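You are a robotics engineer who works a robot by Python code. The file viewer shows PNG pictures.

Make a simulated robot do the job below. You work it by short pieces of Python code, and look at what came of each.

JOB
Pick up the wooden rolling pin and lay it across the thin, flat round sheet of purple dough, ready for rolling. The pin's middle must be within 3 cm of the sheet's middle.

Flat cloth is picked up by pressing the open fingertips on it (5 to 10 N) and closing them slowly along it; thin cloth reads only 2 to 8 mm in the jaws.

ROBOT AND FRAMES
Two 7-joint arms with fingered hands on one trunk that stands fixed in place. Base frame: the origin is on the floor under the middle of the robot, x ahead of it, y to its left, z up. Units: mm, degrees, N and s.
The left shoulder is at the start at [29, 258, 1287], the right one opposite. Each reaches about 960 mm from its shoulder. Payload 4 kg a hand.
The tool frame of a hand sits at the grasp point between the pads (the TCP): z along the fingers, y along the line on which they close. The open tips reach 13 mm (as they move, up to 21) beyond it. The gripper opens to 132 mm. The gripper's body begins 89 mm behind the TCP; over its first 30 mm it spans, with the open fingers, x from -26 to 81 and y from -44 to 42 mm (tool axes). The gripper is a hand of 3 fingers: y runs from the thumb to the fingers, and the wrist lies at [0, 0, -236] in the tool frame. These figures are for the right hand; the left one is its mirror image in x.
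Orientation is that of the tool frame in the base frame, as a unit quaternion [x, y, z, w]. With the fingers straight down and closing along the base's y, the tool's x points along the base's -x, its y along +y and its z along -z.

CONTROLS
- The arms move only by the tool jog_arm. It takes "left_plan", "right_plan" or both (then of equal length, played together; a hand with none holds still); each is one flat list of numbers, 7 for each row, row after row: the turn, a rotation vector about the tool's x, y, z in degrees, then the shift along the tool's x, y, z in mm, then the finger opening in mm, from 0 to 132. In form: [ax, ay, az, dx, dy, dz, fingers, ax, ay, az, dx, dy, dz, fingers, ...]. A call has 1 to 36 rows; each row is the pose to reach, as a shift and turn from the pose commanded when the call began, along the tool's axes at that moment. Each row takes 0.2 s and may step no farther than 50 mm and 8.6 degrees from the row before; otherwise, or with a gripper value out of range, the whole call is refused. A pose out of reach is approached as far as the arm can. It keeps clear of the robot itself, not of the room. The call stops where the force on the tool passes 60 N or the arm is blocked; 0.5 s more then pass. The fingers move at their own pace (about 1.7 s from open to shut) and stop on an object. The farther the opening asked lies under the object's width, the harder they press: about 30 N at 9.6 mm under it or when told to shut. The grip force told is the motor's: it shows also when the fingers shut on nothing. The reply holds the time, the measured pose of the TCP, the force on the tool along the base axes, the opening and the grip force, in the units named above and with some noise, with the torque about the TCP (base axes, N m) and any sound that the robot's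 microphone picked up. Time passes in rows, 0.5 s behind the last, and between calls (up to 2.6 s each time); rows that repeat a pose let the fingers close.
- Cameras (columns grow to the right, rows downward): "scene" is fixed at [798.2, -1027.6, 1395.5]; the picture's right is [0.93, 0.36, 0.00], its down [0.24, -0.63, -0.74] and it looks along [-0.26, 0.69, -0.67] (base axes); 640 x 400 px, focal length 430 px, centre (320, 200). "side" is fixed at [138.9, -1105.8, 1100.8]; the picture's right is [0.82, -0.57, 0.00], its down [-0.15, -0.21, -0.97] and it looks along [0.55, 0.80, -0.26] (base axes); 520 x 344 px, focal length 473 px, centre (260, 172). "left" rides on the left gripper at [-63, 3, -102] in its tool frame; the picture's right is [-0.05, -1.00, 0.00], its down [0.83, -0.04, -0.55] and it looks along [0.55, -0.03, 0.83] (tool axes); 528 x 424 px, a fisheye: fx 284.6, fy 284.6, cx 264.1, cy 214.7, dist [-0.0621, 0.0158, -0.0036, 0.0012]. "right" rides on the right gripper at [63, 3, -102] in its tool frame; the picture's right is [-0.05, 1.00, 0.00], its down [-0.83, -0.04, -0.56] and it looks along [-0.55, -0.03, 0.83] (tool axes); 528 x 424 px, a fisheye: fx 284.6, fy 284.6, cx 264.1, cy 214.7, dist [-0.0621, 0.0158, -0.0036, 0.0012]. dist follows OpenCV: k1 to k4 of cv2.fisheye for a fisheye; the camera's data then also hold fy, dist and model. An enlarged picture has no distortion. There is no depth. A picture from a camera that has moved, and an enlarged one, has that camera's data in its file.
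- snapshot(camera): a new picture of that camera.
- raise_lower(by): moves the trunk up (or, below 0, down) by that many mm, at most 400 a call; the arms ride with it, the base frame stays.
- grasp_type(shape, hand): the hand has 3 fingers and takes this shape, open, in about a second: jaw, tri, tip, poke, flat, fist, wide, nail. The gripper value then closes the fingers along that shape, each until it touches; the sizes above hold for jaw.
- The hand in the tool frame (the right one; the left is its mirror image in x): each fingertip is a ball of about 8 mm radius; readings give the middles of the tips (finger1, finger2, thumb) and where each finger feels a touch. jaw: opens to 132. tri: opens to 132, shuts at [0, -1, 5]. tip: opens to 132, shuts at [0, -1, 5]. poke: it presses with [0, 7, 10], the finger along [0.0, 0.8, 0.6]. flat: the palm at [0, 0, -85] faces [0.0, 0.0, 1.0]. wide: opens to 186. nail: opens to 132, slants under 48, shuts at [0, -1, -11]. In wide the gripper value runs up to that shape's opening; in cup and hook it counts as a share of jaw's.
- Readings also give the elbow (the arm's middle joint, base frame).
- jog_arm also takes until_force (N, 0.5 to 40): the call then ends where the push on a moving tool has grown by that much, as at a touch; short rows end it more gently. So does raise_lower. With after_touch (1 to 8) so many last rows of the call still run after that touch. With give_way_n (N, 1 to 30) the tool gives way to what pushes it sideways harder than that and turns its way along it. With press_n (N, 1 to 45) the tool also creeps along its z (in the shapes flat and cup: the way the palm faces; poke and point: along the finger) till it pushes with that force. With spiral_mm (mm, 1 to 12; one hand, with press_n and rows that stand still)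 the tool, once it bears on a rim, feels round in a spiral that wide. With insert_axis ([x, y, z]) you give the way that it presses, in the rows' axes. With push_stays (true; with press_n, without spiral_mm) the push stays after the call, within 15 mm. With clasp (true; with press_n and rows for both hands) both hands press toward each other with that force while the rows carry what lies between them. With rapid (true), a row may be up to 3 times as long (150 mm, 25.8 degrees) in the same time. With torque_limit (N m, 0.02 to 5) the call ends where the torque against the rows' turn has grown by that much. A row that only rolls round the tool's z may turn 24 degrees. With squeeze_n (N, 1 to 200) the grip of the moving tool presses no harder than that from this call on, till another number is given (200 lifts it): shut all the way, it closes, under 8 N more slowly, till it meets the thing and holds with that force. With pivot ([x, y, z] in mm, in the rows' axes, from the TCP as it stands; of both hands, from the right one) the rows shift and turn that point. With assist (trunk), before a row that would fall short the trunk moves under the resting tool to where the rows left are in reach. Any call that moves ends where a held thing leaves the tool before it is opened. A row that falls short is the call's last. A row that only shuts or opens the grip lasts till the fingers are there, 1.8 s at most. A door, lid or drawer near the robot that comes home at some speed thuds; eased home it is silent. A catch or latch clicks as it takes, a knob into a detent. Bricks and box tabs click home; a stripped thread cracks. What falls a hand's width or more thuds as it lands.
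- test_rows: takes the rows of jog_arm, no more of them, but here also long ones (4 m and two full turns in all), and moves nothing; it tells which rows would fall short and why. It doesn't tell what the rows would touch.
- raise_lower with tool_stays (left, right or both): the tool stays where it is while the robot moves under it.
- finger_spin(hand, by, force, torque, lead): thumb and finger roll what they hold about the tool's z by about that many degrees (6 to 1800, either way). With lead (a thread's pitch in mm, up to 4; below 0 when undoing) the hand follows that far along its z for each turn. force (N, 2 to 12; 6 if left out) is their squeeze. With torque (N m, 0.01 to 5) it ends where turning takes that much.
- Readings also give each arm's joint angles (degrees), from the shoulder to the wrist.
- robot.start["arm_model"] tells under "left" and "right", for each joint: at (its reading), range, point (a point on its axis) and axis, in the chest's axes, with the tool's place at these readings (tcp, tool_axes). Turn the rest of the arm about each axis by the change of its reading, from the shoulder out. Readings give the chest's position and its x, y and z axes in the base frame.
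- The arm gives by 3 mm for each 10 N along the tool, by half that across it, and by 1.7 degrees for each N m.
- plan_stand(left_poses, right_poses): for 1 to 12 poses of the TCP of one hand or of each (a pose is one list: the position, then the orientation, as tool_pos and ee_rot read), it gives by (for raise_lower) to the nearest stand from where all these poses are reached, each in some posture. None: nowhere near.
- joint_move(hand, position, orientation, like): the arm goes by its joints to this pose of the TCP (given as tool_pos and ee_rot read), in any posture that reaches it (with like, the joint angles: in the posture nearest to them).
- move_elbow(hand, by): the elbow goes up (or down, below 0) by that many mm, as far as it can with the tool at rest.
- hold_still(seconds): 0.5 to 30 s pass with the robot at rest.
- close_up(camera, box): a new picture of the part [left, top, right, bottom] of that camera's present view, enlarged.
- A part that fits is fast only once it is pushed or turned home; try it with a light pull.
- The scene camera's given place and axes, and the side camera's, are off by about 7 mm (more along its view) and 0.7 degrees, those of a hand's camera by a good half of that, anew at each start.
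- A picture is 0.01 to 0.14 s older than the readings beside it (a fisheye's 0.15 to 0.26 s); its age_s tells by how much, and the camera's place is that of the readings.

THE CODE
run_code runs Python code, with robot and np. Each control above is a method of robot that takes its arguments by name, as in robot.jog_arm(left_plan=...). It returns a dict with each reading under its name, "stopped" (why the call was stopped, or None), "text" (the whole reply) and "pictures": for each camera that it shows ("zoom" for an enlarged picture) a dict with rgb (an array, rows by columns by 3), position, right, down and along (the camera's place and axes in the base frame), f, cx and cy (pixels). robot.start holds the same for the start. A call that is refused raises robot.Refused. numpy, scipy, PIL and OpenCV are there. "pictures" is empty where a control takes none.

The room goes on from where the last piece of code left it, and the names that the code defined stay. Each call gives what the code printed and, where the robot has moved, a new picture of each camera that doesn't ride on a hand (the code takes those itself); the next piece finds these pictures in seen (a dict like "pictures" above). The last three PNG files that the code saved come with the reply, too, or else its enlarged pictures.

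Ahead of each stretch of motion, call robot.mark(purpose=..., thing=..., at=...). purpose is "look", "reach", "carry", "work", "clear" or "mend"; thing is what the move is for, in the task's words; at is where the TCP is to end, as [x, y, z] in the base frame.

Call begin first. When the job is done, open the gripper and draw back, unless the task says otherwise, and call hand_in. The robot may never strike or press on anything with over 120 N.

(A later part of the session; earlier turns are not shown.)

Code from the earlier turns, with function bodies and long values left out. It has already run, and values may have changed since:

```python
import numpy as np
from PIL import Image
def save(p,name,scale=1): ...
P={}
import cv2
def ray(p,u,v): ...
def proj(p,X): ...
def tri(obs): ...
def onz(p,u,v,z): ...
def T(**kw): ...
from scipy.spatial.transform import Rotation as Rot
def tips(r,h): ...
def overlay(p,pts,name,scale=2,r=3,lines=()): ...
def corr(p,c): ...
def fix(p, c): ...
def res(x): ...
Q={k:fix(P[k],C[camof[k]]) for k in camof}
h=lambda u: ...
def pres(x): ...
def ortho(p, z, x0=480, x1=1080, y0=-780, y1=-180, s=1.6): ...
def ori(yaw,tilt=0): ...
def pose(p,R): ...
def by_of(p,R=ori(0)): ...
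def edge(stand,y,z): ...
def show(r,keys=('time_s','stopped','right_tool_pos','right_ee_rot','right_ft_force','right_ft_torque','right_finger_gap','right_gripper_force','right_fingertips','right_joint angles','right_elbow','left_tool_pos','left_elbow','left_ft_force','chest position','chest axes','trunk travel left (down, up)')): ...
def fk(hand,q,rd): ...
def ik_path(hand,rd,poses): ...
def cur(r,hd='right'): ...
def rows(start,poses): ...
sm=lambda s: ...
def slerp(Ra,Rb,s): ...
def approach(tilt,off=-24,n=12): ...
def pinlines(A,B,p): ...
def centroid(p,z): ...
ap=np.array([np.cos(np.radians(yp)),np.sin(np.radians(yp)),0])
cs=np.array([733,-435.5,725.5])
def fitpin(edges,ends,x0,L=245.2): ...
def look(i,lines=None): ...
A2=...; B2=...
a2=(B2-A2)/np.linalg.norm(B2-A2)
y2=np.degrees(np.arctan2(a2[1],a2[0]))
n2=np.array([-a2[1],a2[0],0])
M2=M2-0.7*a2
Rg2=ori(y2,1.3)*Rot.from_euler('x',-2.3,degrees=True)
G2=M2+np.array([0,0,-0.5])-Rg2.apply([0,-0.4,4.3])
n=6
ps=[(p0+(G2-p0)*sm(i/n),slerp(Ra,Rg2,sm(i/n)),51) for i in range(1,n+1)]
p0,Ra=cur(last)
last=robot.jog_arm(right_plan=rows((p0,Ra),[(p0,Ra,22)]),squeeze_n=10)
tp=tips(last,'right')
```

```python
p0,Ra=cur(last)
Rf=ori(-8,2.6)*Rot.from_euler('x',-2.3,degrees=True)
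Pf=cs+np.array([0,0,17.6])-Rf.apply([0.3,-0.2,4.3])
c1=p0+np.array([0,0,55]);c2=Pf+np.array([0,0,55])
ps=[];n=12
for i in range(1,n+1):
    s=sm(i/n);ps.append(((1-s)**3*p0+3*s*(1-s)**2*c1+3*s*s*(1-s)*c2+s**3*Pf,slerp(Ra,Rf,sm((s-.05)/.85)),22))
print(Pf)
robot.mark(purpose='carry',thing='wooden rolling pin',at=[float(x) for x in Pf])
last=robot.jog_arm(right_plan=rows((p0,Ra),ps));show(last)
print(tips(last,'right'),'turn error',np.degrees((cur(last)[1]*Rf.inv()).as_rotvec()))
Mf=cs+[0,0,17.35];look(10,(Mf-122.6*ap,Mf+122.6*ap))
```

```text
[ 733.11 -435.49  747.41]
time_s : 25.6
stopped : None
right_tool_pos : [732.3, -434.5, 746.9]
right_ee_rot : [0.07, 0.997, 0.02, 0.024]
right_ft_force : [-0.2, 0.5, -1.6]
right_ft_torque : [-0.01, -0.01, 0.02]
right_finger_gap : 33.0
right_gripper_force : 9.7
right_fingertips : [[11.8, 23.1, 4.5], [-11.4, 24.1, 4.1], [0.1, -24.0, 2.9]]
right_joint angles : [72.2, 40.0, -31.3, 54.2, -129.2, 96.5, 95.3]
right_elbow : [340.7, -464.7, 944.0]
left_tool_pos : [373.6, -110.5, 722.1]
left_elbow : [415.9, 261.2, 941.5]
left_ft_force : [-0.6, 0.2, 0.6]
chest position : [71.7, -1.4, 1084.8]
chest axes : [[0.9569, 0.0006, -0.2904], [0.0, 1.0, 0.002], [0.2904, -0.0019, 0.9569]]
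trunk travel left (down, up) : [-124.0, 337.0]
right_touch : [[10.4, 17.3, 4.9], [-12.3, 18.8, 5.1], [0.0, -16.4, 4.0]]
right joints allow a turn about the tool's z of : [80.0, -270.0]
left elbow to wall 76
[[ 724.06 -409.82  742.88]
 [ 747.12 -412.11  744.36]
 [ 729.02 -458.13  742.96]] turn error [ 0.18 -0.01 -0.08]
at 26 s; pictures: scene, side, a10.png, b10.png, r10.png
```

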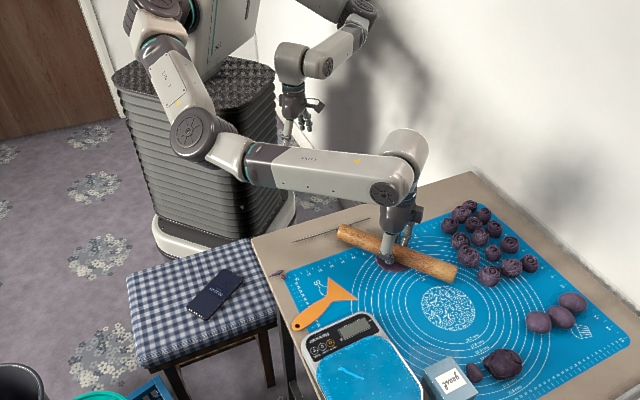

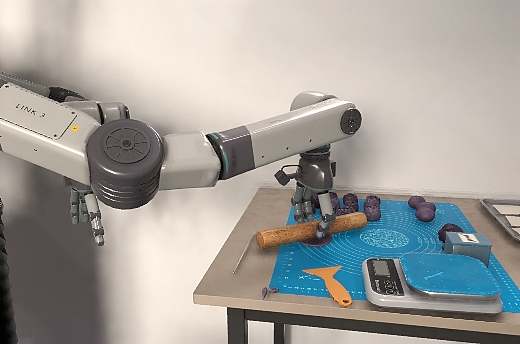

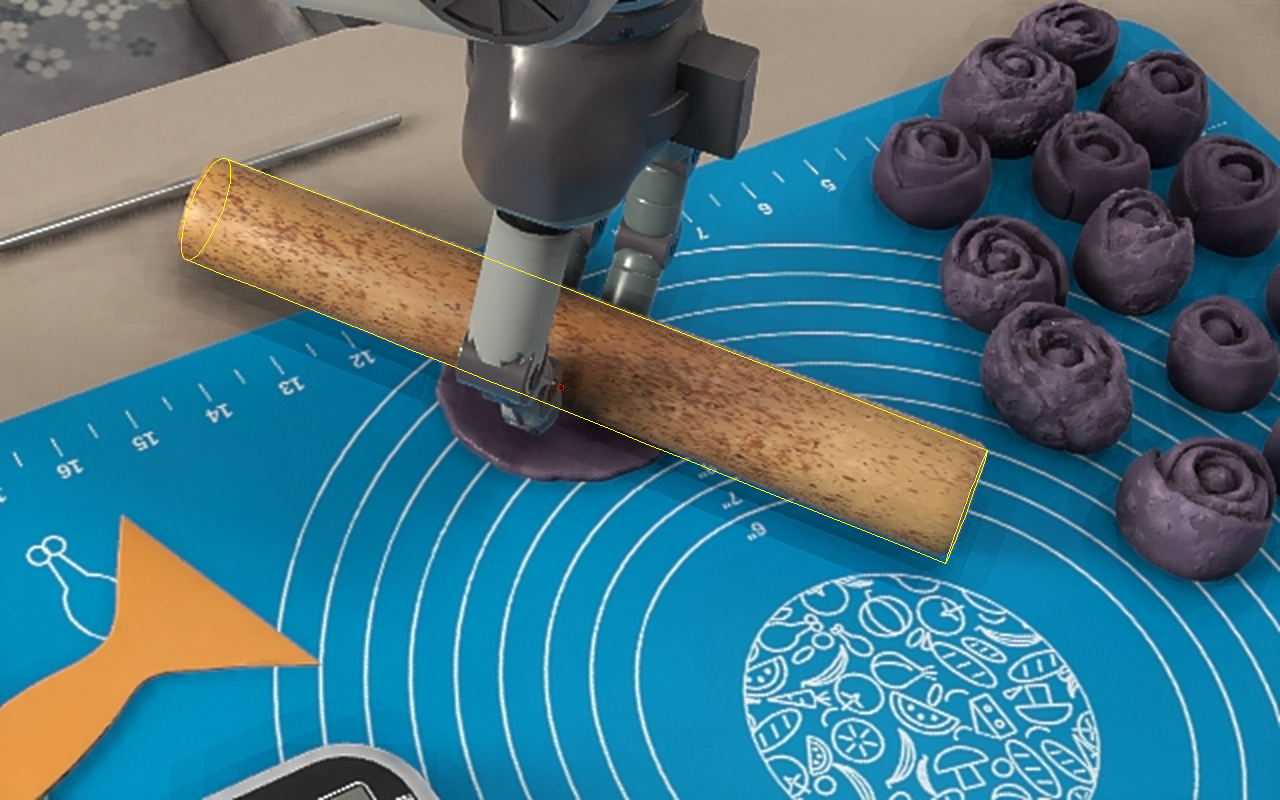

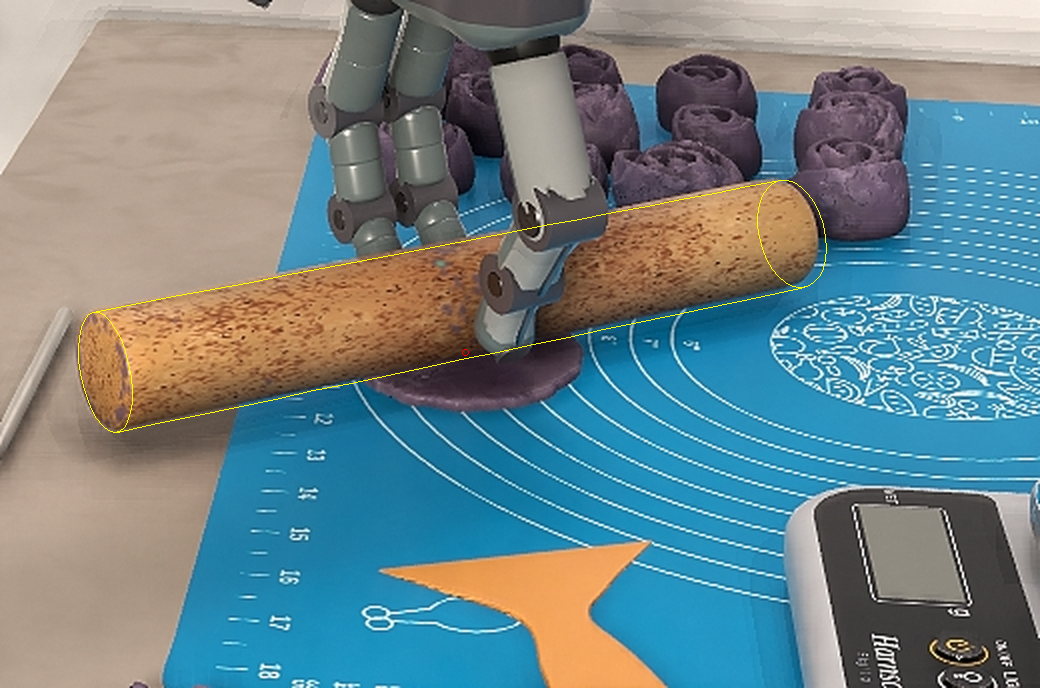

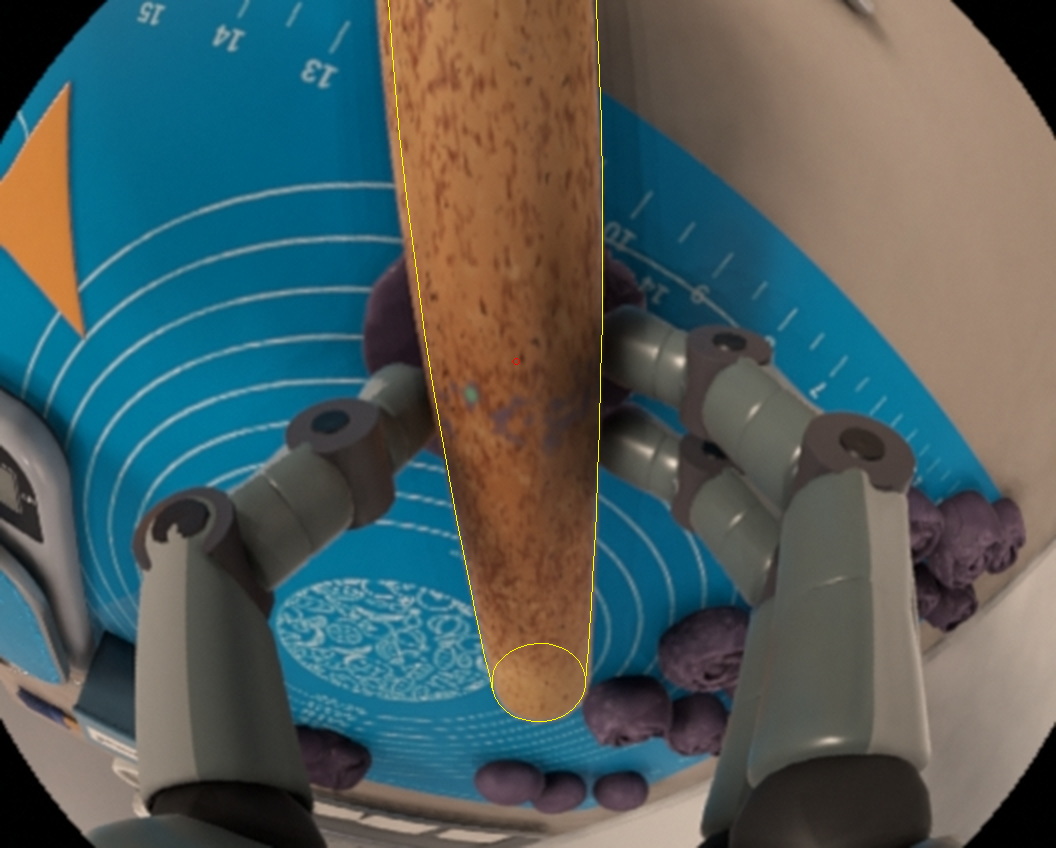

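```python
p0,Ra=cur(last)
robot.mark(purpose='carry',thing='wooden rolling pin',at=[float(p0[0]),float(p0[1]),float(p0[2]-1.5)])
last=robot.jog_arm(right_plan=rows((p0,Ra),[(p0+np.array([0,0,-0.6*i]),Ra,22) for i in range(1,6)]),until_force=1.5);show(last)
```

```text
time_s : 26.9
stopped : stopped in row 4 (right hand): the force on the tool changed by as much as was asked; the commanded pose now lies on the row's line, as far along as the tool got
right_tool_pos : [732.4, -435.4, 745.4]
right_ee_rot : [0.07, 0.997, 0.02, 0.024]
right_ft_force : [0.5, 0.6, -1.7]
right_ft_torque : [-0.03, -0.02, 0.01]
right_finger_gap : 33.0
right_gripper_force : 10.3
right_fingertips : [[11.8, 23.1, 4.5], [-11.4, 24.1, 4.1], [0.1, -24.0, 2.9]]
right_joint angles : [72.2, 39.9, -31.3, 54.0, -129.2, 96.4, 95.2]
right_elbow : [340.7, -464.7, 944.0]
left_tool_pos : [373.7, -110.6, 722.0]
left_elbow : [415.9, 261.2, 941.5]
left_ft_force : [0.1, -0.3, 0.6]
chest position : [71.6, -1.3, 1084.8]
chest axes : [[0.9569, 0.0006, -0.2904], [0.0, 1.0, 0.002], [0.2904, -0.0019, 0.9569]]
trunk travel left (down, up) : [-125.0, 337.0]
right_touch : [[10.9, 17.2, 5.2], [-12.2, 17.6, 4.9], [-0.3, -17.3, 4.2]]
right joints allow a turn about the tool's z of : [80.0, -270.0]
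stopped in row 4 (right hand) : the force on the tool changed by as much as was asked; the commanded pose now lies on the row's line, as far along as the tool got
left elbow to wall 76
at 27 s; pictures: scene, side
```

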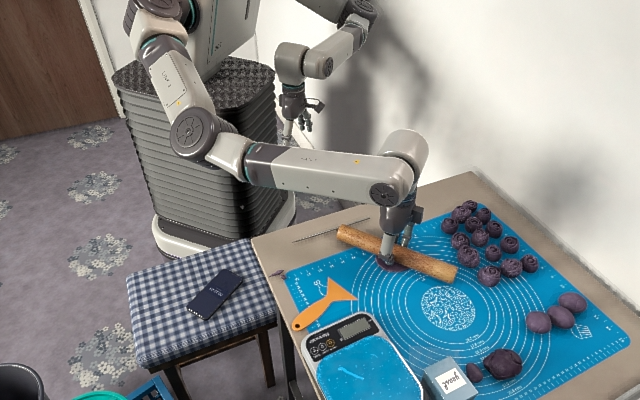

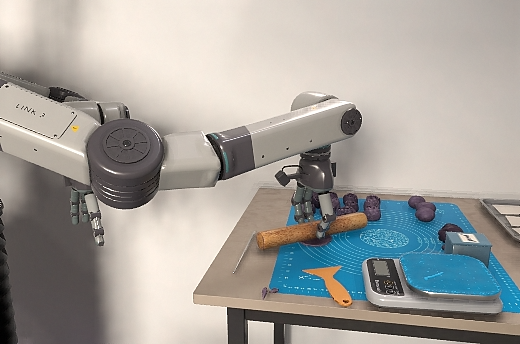

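```python
p0,Ra=cur(last);p1=p0+np.array([0,0,-0.5])
robot.mark(purpose='clear',thing='wooden rolling pin',at=[float(x) for x in p1])
last=robot.jog_arm(right_plan=rows((p0,Ra),[(p1,Ra,g) for g in (26,30,34,38,44,52)]));show(last)
look(11,(Mf-122.6*ap,Mf+122.6*ap))
```

```text
time_s : 29.0
stopped : None
right_tool_pos : [732.1, -435.0, 745.1]
right_ee_rot : [0.07, 0.997, 0.02, 0.024]
right_ft_force : [1.2, 0.0, -0.4]
right_ft_torque : [0.0, 0.0, -0.01]
right_finger_gap : 51.6
right_gripper_force : 0.0
right_fingertips : [[13.4, 33.7, 4.9], [-11.7, 32.7, 5.4], [0.6, -34.1, 3.7]]
right_joint angles : [72.3, 39.8, -31.4, 53.8, -129.3, 96.3, 95.2]
right_elbow : [342.3, -463.1, 945.2]
left_tool_pos : [373.6, -110.5, 722.1]
left_elbow : [415.9, 261.2, 941.5]
left_ft_force : [0.3, -0.6, 0.7]
chest position : [71.5, -1.3, 1084.8]
chest axes : [[0.957, 0.0006, -0.2902], [0.0, 1.0, 0.0019], [0.2902, -0.0018, 0.957]]
trunk travel left (down, up) : [-125.0, 337.0]
left_mean force : [-0.08, -0.07, -0.18]
right_mean force : [-0.15, -0.09, 0.06]
right joints allow a turn about the tool's z of : [80.0, -270.0]
left elbow to wall 76
at 29 s; pictures: scene, side, a11.png, b11.png, r11.png
```

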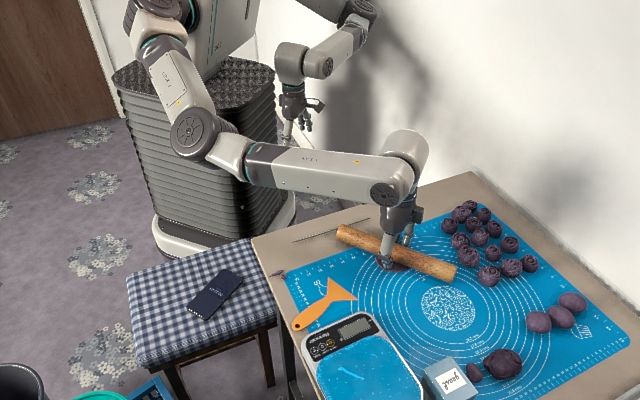

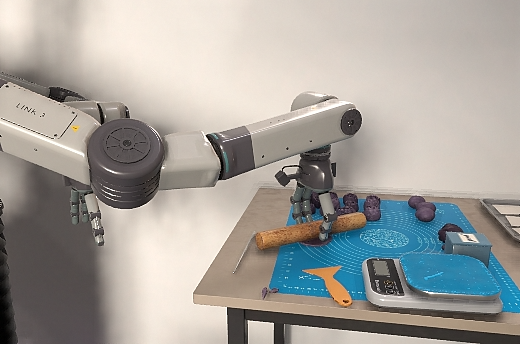

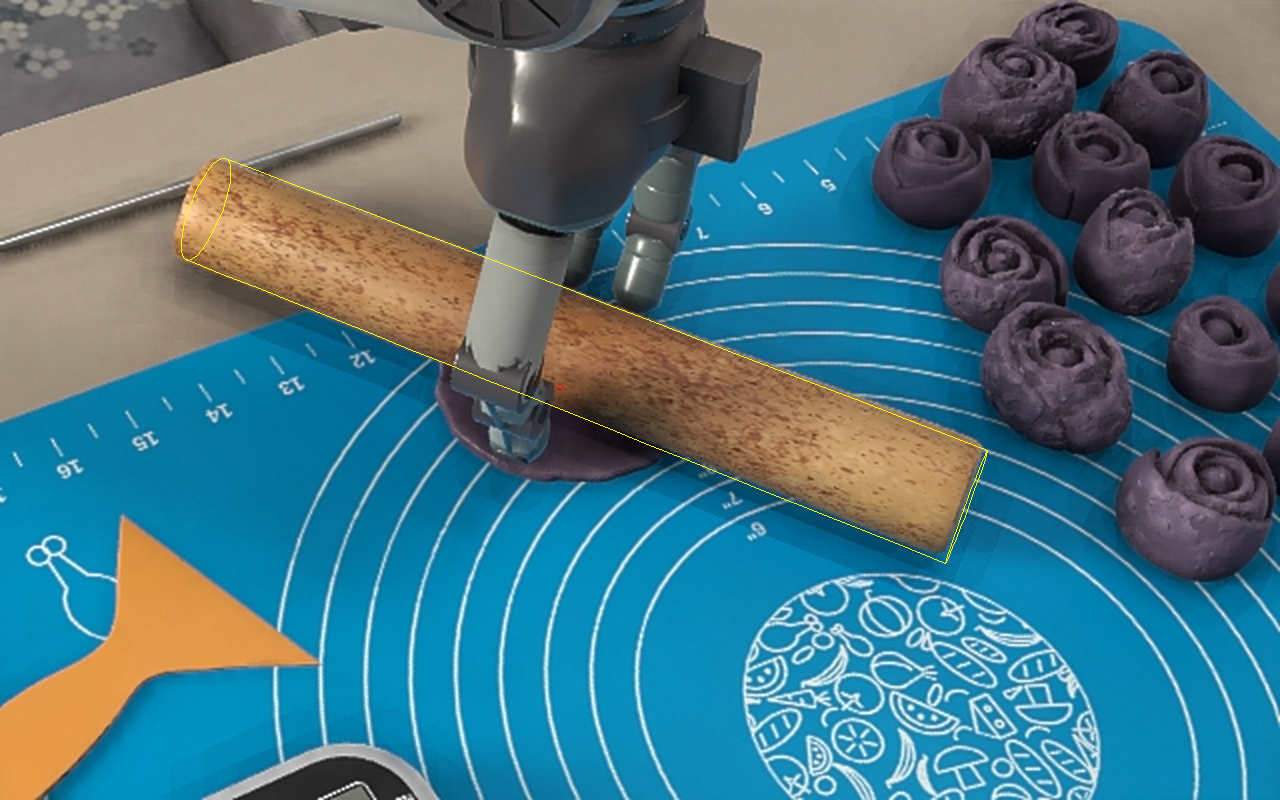

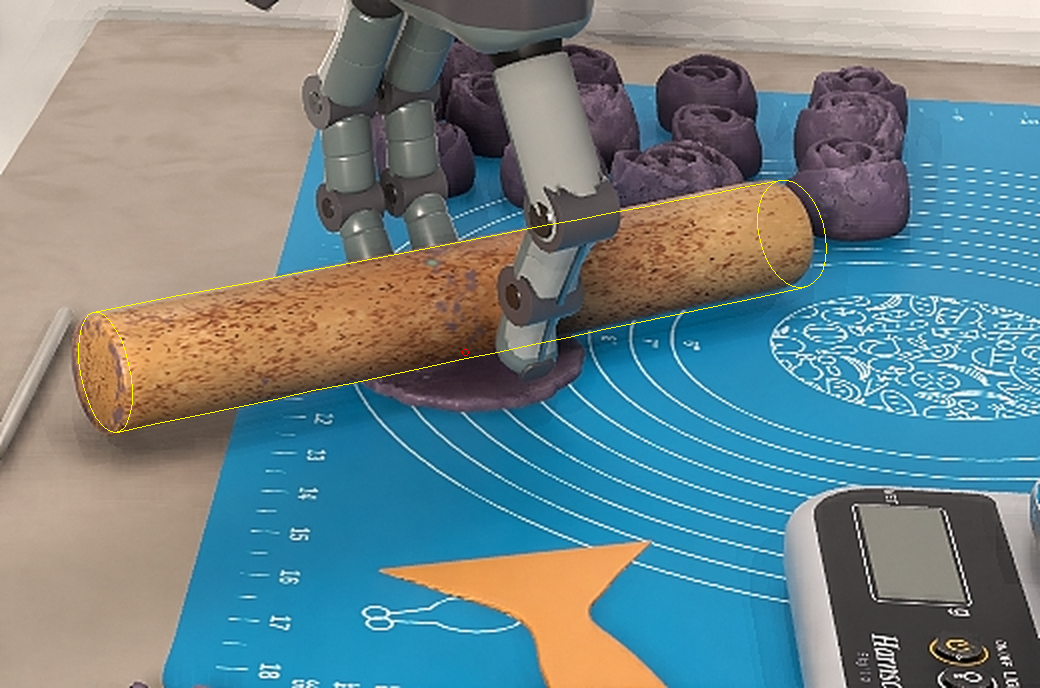

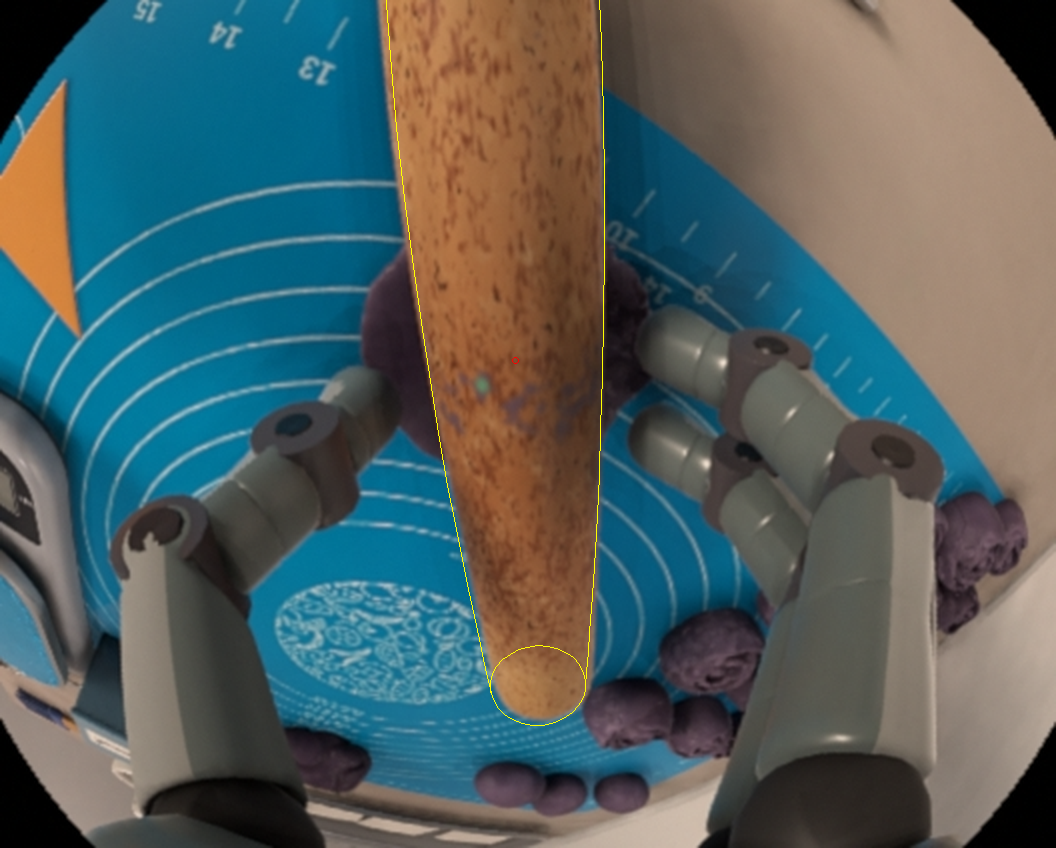

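```python
p0,Ra=cur(last);pe=p0+np.array([-70,0,115]);c1=p0+np.array([0,0,80]);Re=ori(-8,8)
ps=[];n=8
for i in range(1,n+1):
    s=sm(i/n);ps.append(((1-s)**2*p0+2*s*(1-s)*c1+s*s*pe,slerp(Ra,Re,s),52+80*i/n))
t=robot.test_rows(right_plan=rows((p0,Ra),ps));print(t['text'])
if 'every row is in reach' in t['text']:
    robot.mark(purpose='clear',thing='wooden rolling pin',at=[float(x) for x in pe])
    last=robot.jog_arm(right_plan=rows((p0,Ra),ps));show(last)
    look(12)
```

```text
every row is in reach
right fingertips at the last pose, as now bent (base frame): [[656.0, -400.0, 853.0], [680.0, -404.0, 857.0], [658.0, -469.0, 856.0]]
time_s : 31.7
stopped : None
right_tool_pos : [663.0, -435.4, 860.5]
right_ee_rot : [0.068, 0.995, -0.006, 0.072]
right_ft_force : [-0.5, 0.7, 0.0]
right_ft_torque : [0.03, 0.02, 0.04]
right_finger_gap : 131.6
right_gripper_force : 0.1
right_fingertips : [[11.5, 74.4, 5.3], [-12.3, 73.8, 4.9], [1.1, -75.2, 4.1]]
right_joint angles : [67.8, 53.5, -27.0, 81.9, -121.3, 106.1, 106.5]
right_elbow : [287.6, -522.1, 963.4]
left_tool_pos : [373.6, -110.6, 722.1]
left_elbow : [415.9, 261.2, 941.5]
left_ft_force : [1.4, -0.5, 0.4]
chest position : [72.0, -1.7, 1086.6]
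chest axes : [[0.9571, 0.0006, -0.2899], [0.0, 1.0, 0.0021], [0.2899, -0.002, 0.9571]]
trunk travel left (down, up) : [-125.0, 337.0]
right joints allow a turn about the tool's z of : [70.0, -280.0]
left elbow to wall 76
at 32 s; pictures: scene, side, a12.png, b12.png, r12.png
```

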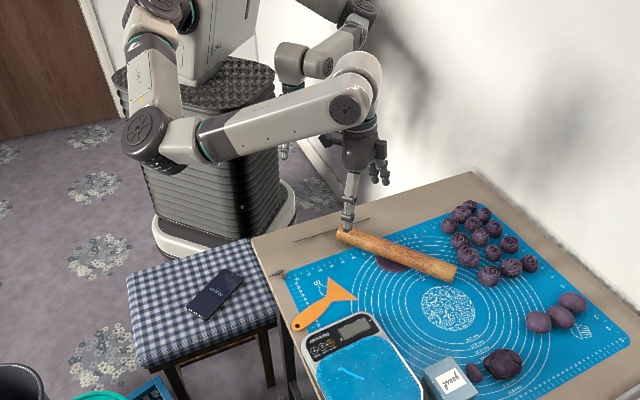

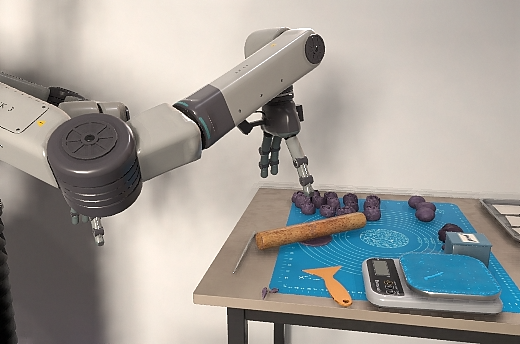

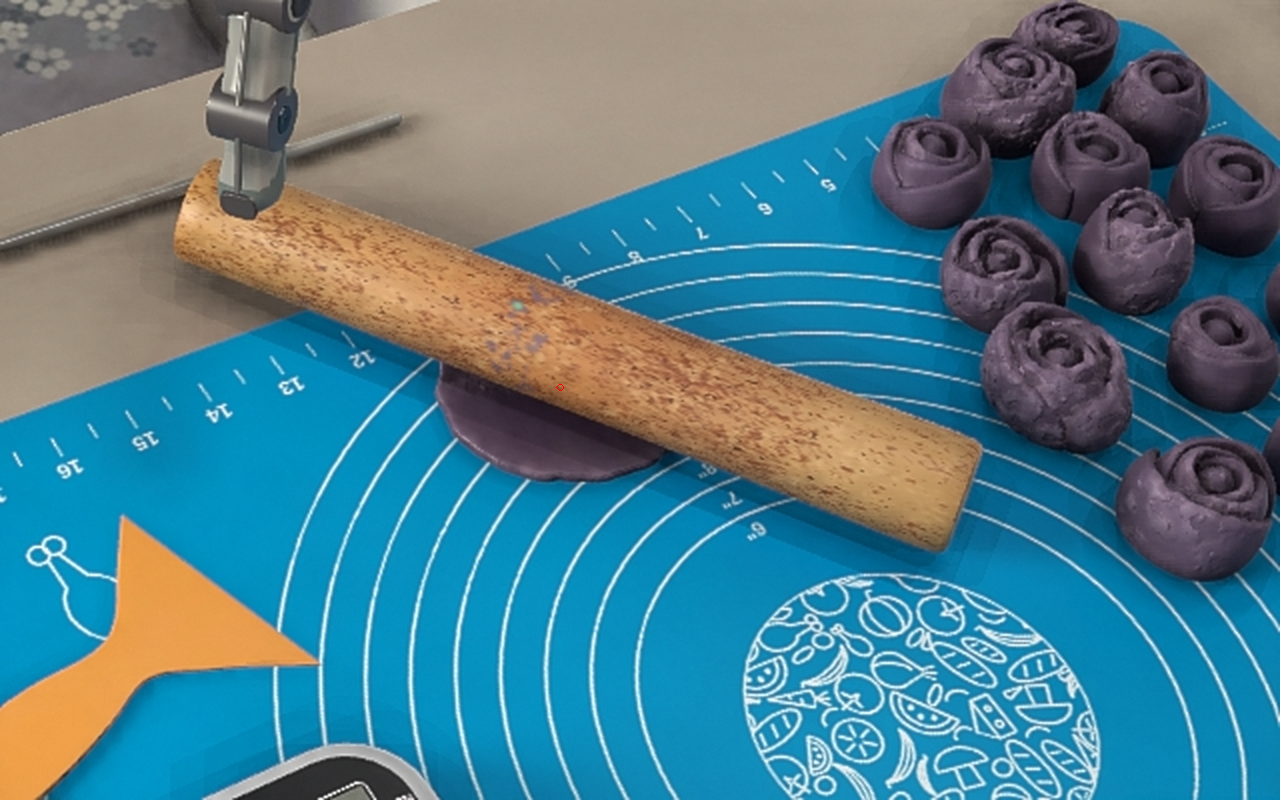

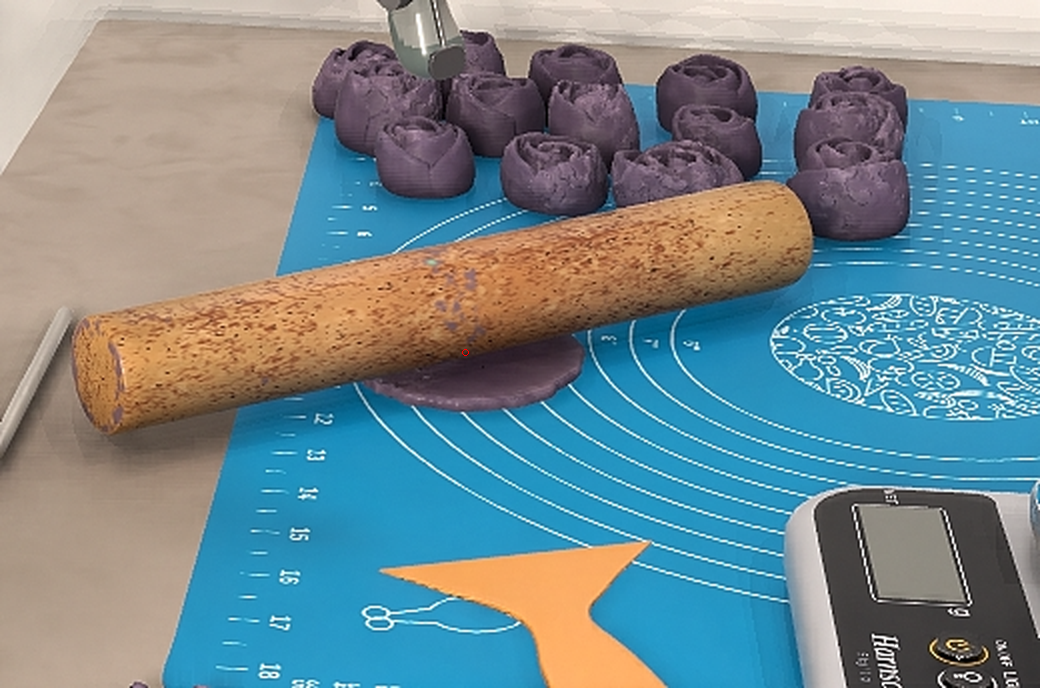

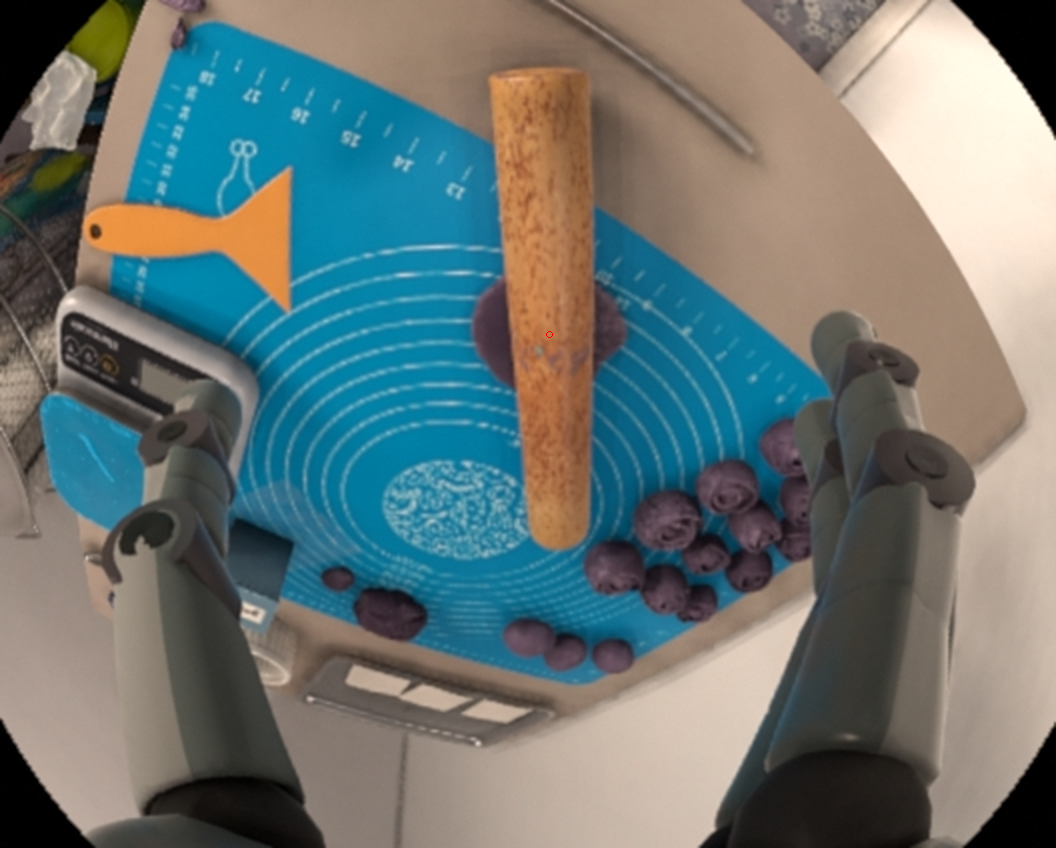

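```python
A3,B3=fitpin({'a12':[(300,189),(600,300),(976,441),(186,262),(500,384),(935,551)],'b12':[(100,312),(450,243),(770,181),(118,433),(500,348),(790,286)],'r12':[(490,85),(508,300),(529,520),(591,85),(594,300),(590,520)]},
 [('b12',(97,374),0),('r12',(540,72),0),('a12',(963,498),1)],np.r_[Mf-122.6*ap,Mf+122.6*ap])
M3=(A3+B3)/2;print('off',M3-cs,np.linalg.norm((M3-cs)[:2]))
n=robot.close_up(camera='scene',box=[310,200,502,320])['pictures']['zoom']
g=lambda p:cv2.cvtColor(p['rgb'],cv2.COLOR_RGB2GRAY).astype(np.float32)
roi=(slice(175,260),slice(340,480))
for k in ('a11','a12'): print(k,cv2.phaseCorrelate(g(P[k])[roi].copy(),g(n)[roi].copy()))
w=robot.close_up(camera='scene',box=[260,170,628,400])['pictures']['zoom']
df=np.clip(np.abs(w['rgb'].astype(int)-P['zw']['rgb'].astype(int))*2,0,255).astype(np.uint8)
Image.fromarray(np.vstack([np.hstack([P['zw']['rgb'],w['rgb']]),np.hstack([df,n['rgb']])])).save('cmp.png')
```

```text
A [ 609.57 -418.71  742.77] B [ 852.83 -449.54  742.58] mid [ 731.2  -434.12  742.68] yaw -7.2 pitch -0.0 res [-0.48 -0.29 -0.58  0.2   0.23 -0.27  0.01 -0.03 -0.41 -0.07 -0.68 -0.41
  0.28  0.53  0.11  0.41  0.28  0.43  0.26  0.18  0.68  0.06 -0.58  0.
  0.05 -0.06 -0.05  0.02]
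off [-1.8   1.38 17.18] 2.2653332007858866
a11 ((0.061996151942281585, -0.1378808210987188), 0.9686273067821691)
a12 ((0.00041723893779987975, -0.0048694252139540595), 0.9946980879262641)
at 32 s; pictures: cmp.png
```

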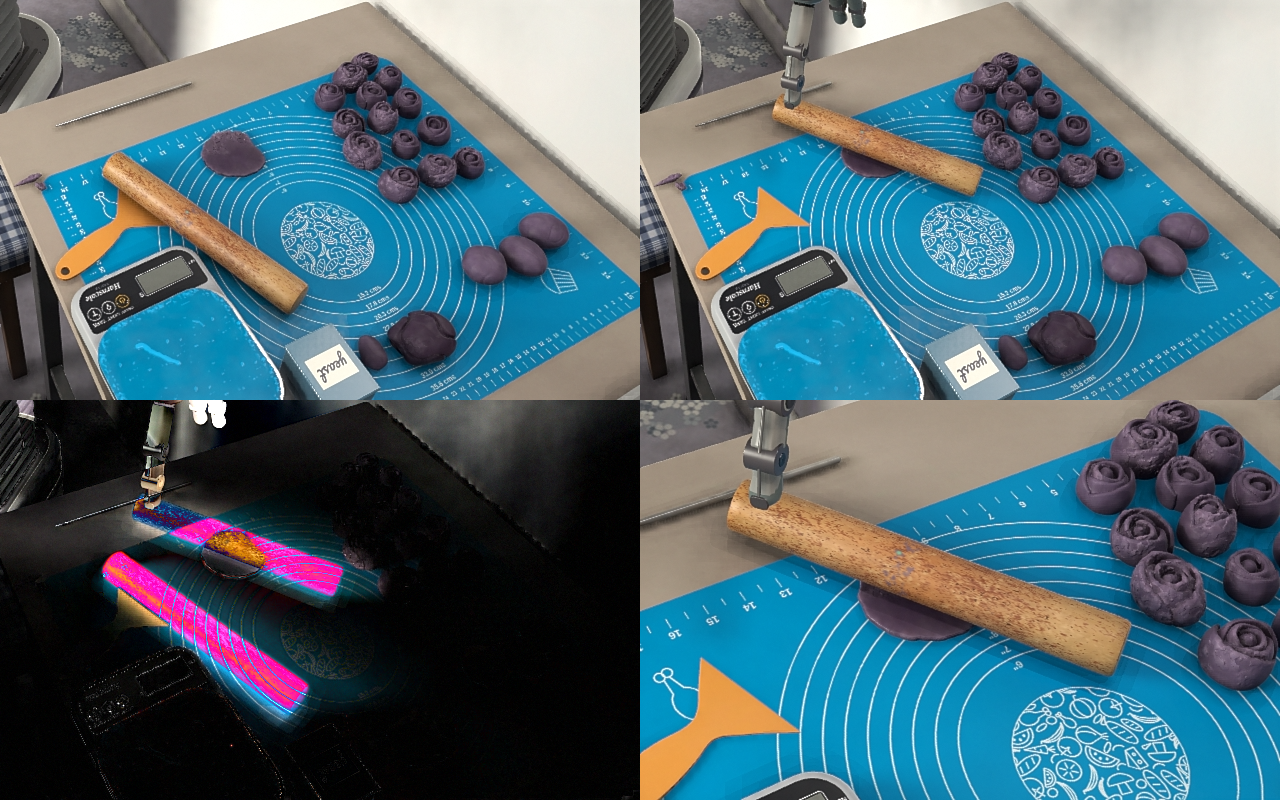

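Request:
hand_in()

```text
Handed in.
```

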